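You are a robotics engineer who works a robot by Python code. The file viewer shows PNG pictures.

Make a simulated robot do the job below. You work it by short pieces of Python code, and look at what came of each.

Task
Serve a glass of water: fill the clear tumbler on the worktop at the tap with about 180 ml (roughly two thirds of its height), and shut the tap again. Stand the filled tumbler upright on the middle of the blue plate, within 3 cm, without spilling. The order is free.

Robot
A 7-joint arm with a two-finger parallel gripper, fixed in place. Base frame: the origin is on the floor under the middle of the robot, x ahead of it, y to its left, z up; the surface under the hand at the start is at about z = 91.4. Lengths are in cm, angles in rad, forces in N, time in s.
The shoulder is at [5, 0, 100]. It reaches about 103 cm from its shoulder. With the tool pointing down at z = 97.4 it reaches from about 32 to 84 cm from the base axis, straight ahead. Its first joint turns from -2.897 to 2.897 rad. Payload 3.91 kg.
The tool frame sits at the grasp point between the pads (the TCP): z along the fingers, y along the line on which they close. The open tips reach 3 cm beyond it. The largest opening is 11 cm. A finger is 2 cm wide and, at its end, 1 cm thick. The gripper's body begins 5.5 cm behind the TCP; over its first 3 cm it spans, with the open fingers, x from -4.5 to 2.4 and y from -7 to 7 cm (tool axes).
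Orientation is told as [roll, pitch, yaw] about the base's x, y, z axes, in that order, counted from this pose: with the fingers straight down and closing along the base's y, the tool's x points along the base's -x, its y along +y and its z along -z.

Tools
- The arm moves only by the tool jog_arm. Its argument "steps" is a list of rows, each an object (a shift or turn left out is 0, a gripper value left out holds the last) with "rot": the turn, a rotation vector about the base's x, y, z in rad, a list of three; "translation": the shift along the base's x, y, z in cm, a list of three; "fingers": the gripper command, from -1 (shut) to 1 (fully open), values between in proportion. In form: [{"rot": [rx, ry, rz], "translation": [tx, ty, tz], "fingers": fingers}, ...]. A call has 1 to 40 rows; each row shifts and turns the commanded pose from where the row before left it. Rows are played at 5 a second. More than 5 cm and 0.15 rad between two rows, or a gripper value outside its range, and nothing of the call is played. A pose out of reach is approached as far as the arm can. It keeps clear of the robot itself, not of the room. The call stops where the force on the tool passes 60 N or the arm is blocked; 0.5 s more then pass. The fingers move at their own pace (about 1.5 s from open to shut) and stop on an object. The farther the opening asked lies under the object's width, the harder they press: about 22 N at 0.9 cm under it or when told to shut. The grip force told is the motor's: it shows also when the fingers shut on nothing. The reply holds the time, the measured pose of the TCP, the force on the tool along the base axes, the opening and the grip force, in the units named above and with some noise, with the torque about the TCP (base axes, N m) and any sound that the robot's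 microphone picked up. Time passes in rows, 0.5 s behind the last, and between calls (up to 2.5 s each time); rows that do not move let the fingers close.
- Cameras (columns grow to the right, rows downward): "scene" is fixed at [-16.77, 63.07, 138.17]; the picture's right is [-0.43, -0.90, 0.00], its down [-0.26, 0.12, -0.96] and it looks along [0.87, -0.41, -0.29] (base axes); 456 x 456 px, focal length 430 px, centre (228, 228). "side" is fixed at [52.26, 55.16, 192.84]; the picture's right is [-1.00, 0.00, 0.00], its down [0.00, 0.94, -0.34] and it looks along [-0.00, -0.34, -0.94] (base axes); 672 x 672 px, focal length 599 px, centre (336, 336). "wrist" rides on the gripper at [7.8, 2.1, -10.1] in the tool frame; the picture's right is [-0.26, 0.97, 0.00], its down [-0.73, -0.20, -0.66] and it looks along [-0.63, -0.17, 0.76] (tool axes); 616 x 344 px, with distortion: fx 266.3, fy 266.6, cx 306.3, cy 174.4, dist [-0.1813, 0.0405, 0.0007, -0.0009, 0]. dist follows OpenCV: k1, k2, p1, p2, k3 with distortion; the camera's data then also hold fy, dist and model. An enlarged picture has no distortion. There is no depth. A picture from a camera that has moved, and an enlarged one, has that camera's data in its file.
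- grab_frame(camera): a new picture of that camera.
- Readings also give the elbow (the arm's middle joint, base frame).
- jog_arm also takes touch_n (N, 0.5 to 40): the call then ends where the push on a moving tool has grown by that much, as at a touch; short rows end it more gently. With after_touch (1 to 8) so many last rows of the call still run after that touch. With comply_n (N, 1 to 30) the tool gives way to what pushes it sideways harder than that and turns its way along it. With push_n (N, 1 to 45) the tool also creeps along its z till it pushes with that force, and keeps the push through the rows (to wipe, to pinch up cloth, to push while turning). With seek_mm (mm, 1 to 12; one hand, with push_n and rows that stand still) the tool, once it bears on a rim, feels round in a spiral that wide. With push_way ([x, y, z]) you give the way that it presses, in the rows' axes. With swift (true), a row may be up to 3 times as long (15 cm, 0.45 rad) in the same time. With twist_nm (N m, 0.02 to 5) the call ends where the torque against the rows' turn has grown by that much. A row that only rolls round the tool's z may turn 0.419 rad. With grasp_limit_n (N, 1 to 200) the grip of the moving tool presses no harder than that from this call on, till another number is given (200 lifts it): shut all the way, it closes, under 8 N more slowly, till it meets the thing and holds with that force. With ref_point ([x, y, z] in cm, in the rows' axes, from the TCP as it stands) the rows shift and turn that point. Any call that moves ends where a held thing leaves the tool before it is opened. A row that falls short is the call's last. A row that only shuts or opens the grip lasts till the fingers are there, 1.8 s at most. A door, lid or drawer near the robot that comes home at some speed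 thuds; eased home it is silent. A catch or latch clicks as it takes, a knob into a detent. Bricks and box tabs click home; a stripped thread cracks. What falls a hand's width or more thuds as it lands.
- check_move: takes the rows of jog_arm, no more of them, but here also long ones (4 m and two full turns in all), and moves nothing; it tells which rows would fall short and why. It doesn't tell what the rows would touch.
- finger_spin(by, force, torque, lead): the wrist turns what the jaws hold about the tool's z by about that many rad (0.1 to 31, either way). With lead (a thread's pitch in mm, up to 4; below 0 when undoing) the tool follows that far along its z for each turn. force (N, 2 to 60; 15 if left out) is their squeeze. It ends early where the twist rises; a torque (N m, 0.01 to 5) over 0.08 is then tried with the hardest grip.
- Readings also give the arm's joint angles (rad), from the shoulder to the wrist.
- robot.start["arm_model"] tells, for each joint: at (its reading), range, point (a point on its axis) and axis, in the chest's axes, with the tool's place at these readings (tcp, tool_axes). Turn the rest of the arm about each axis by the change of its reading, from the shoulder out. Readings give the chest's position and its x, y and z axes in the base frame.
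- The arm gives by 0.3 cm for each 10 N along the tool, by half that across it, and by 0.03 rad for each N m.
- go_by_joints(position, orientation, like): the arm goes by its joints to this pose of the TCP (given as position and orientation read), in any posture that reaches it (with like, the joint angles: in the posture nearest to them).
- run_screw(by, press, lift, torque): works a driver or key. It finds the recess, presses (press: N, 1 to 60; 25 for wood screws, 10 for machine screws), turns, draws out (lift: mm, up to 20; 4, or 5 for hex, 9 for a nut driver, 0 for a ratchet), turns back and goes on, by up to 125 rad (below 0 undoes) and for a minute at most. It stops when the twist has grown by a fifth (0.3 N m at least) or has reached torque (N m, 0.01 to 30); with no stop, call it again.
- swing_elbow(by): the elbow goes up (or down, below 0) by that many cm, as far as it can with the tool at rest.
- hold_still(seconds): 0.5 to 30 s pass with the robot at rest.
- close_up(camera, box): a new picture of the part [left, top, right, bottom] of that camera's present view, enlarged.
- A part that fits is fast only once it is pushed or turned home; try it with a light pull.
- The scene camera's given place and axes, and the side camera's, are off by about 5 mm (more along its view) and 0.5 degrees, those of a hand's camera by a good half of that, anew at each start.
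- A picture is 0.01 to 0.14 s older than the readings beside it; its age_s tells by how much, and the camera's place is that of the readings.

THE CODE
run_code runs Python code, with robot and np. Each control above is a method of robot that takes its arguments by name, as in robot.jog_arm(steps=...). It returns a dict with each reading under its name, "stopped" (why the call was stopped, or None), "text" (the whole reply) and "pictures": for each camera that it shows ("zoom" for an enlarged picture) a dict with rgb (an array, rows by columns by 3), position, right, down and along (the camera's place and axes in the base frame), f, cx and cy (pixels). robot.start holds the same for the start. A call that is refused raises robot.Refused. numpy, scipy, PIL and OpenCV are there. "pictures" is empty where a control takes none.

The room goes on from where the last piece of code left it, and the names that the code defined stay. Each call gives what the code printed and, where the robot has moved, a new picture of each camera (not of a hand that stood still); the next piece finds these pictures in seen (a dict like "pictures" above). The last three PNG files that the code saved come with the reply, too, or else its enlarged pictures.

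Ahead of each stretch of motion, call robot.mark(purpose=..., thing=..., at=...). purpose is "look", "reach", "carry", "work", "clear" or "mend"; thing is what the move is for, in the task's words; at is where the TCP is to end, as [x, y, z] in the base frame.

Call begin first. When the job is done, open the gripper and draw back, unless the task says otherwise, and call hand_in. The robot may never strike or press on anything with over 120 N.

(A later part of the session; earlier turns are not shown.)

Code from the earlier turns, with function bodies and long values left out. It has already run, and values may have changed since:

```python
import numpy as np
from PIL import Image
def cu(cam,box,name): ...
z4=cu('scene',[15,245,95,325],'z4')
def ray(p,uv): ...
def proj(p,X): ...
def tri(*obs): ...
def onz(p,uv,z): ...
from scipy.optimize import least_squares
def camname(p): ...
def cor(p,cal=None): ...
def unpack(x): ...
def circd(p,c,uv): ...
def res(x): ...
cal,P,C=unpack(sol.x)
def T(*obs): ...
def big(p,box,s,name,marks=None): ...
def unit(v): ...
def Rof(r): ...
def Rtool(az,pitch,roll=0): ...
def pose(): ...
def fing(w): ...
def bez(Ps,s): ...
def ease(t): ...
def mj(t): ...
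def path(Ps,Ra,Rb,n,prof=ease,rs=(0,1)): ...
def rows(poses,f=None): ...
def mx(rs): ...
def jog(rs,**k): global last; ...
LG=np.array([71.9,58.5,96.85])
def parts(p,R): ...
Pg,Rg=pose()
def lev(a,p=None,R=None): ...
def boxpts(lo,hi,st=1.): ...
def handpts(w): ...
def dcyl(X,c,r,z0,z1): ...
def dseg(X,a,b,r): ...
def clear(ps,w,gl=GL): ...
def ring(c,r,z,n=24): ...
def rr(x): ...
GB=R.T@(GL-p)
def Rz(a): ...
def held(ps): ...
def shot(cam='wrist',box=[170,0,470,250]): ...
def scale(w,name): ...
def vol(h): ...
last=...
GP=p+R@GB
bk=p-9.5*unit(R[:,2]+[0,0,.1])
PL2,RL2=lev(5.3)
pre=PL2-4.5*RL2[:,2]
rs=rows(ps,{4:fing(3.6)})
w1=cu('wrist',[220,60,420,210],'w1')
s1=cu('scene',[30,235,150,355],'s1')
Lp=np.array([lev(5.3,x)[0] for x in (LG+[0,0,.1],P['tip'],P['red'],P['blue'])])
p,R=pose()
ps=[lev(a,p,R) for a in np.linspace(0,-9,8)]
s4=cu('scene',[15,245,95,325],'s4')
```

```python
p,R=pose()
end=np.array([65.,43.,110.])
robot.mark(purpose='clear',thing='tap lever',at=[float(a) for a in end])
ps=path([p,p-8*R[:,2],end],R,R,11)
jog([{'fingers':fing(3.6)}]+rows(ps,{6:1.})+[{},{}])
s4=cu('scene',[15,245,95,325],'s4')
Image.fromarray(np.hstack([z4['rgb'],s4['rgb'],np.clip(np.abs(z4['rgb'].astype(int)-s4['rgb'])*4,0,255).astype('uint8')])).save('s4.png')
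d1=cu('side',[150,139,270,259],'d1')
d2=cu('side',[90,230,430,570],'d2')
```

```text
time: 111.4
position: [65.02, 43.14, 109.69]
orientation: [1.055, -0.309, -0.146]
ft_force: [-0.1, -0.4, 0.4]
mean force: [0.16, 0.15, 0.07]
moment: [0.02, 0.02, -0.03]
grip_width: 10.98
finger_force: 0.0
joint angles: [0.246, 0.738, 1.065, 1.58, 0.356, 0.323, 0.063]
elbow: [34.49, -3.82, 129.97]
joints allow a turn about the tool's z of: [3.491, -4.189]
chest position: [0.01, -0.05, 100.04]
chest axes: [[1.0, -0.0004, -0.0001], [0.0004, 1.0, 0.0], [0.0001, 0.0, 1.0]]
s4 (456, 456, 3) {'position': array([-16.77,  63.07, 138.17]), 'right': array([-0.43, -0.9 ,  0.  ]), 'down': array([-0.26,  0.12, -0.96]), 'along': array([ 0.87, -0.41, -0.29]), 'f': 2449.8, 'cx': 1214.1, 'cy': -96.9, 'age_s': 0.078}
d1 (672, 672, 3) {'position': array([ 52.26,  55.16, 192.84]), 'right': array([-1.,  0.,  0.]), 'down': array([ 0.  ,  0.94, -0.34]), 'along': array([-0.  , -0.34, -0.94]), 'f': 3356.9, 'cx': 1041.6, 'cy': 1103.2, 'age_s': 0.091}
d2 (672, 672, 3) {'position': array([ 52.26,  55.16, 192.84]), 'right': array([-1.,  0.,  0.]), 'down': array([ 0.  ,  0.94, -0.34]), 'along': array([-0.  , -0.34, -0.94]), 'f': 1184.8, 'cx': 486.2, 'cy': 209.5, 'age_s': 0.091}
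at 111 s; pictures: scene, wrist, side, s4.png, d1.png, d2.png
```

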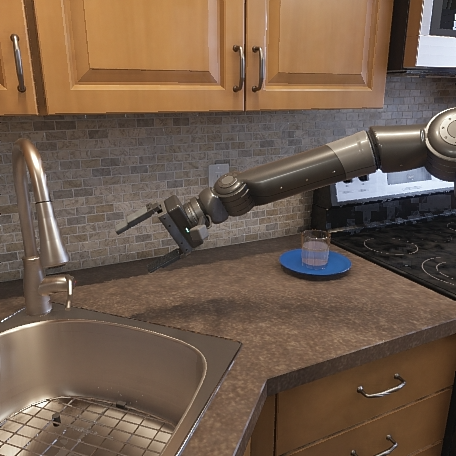

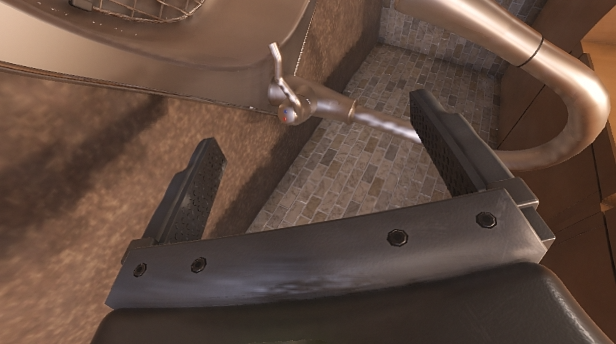

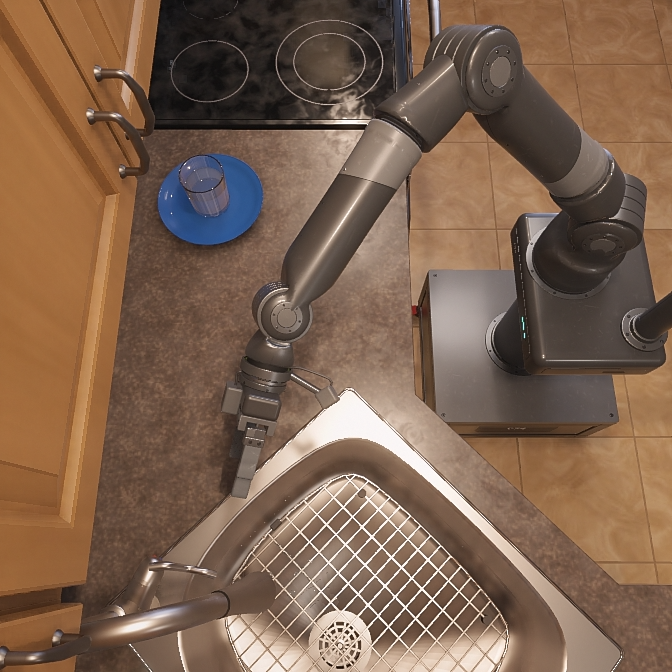

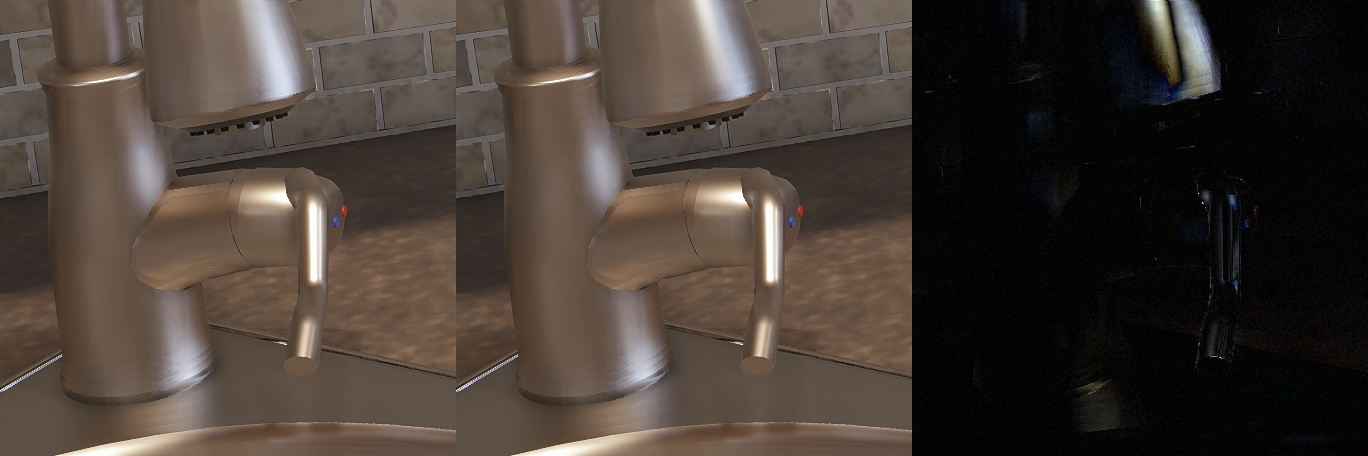

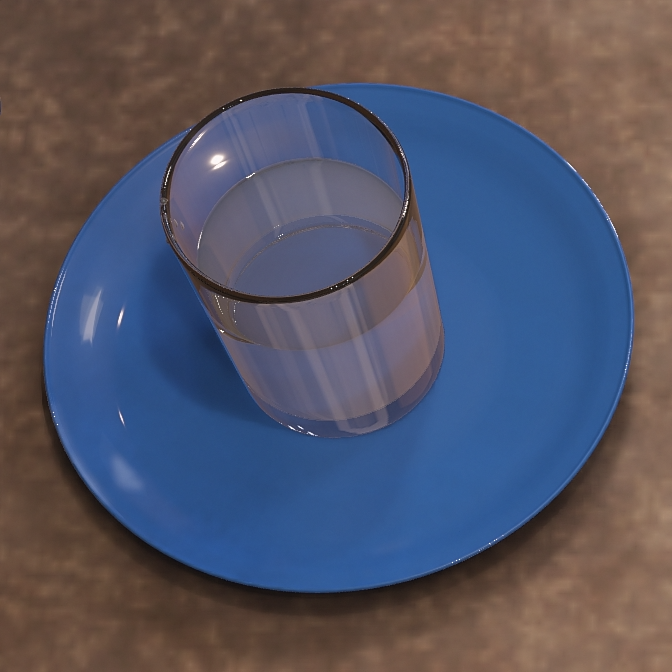

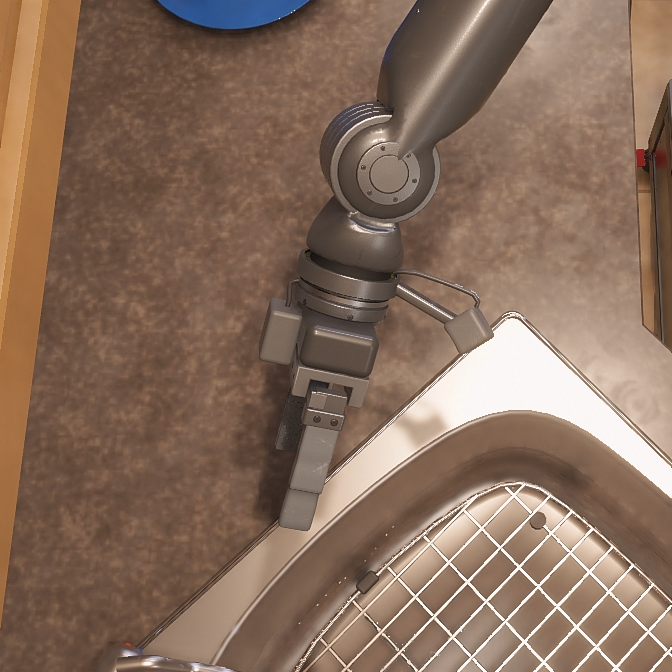

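```python
so=least_squares(lambda x:circd(cor(d1),[x[0],x[1],101.25,4],[(161,208),(413,185),(295,88),(280,303)]),[76,-7.6]);print('tumbler',so.x,'off middle',np.linalg.norm(so.x-C['plate'][:2]),so.fun)
c=so.x
so=least_squares(lambda x:circd(cor(d1),[c[0],c[1],x[0],x[1]],[(310,158),(198,255),(240,182),(300,350)]),[98,3.55]);print('level',so.x[0]-92.02,'r',so.x[1],'ml',vol(so.x[0]-92.02),so.fun)
s1=cu('scene',[277,212,353,288],'s1')
s3=cu('scene',[0,250,206,456],'s3')
```

```text
tumbler [76.4  -7.71] off middle 0.1542746014370478 [-0.23 -0.23 -0.07 -0.05]
level 5.959579222061649 r 3.6356200058563166 ml 173.66671114568018 [ 0.4  -1.14  0.5   0.42]
s1 (456, 456, 3) {'position': array([-16.77,  63.07, 138.17]), 'right': array([-0.43, -0.9 ,  0.  ]), 'down': array([-0.26,  0.12, -0.96]), 'along': array([ 0.87, -0.41, -0.29]), 'f': 2578.7, 'cx': -294.0, 'cy': 96.0, 'age_s': 0.078}
s3 (456, 456, 3) {'position': array([-16.77,  63.07, 138.17]), 'right': array([-0.43, -0.9 ,  0.  ]), 'down': array([-0.26,  0.12, -0.96]), 'along': array([ 0.87, -0.41, -0.29]), 'f': 951.4, 'cx': 504.7, 'cy': -48.7, 'age_s': 0.078}
at 111 s; pictures: s1.png, s3.png
```

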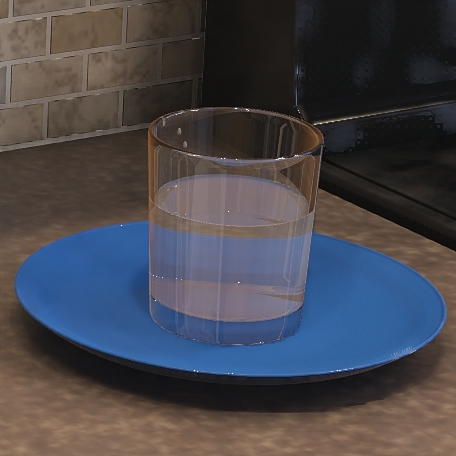

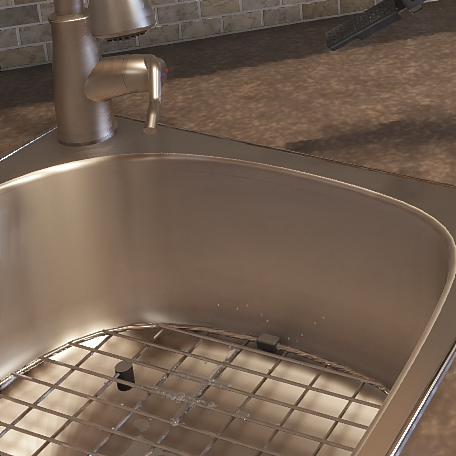

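Request:
hand_in()

```text
Handed in.
```

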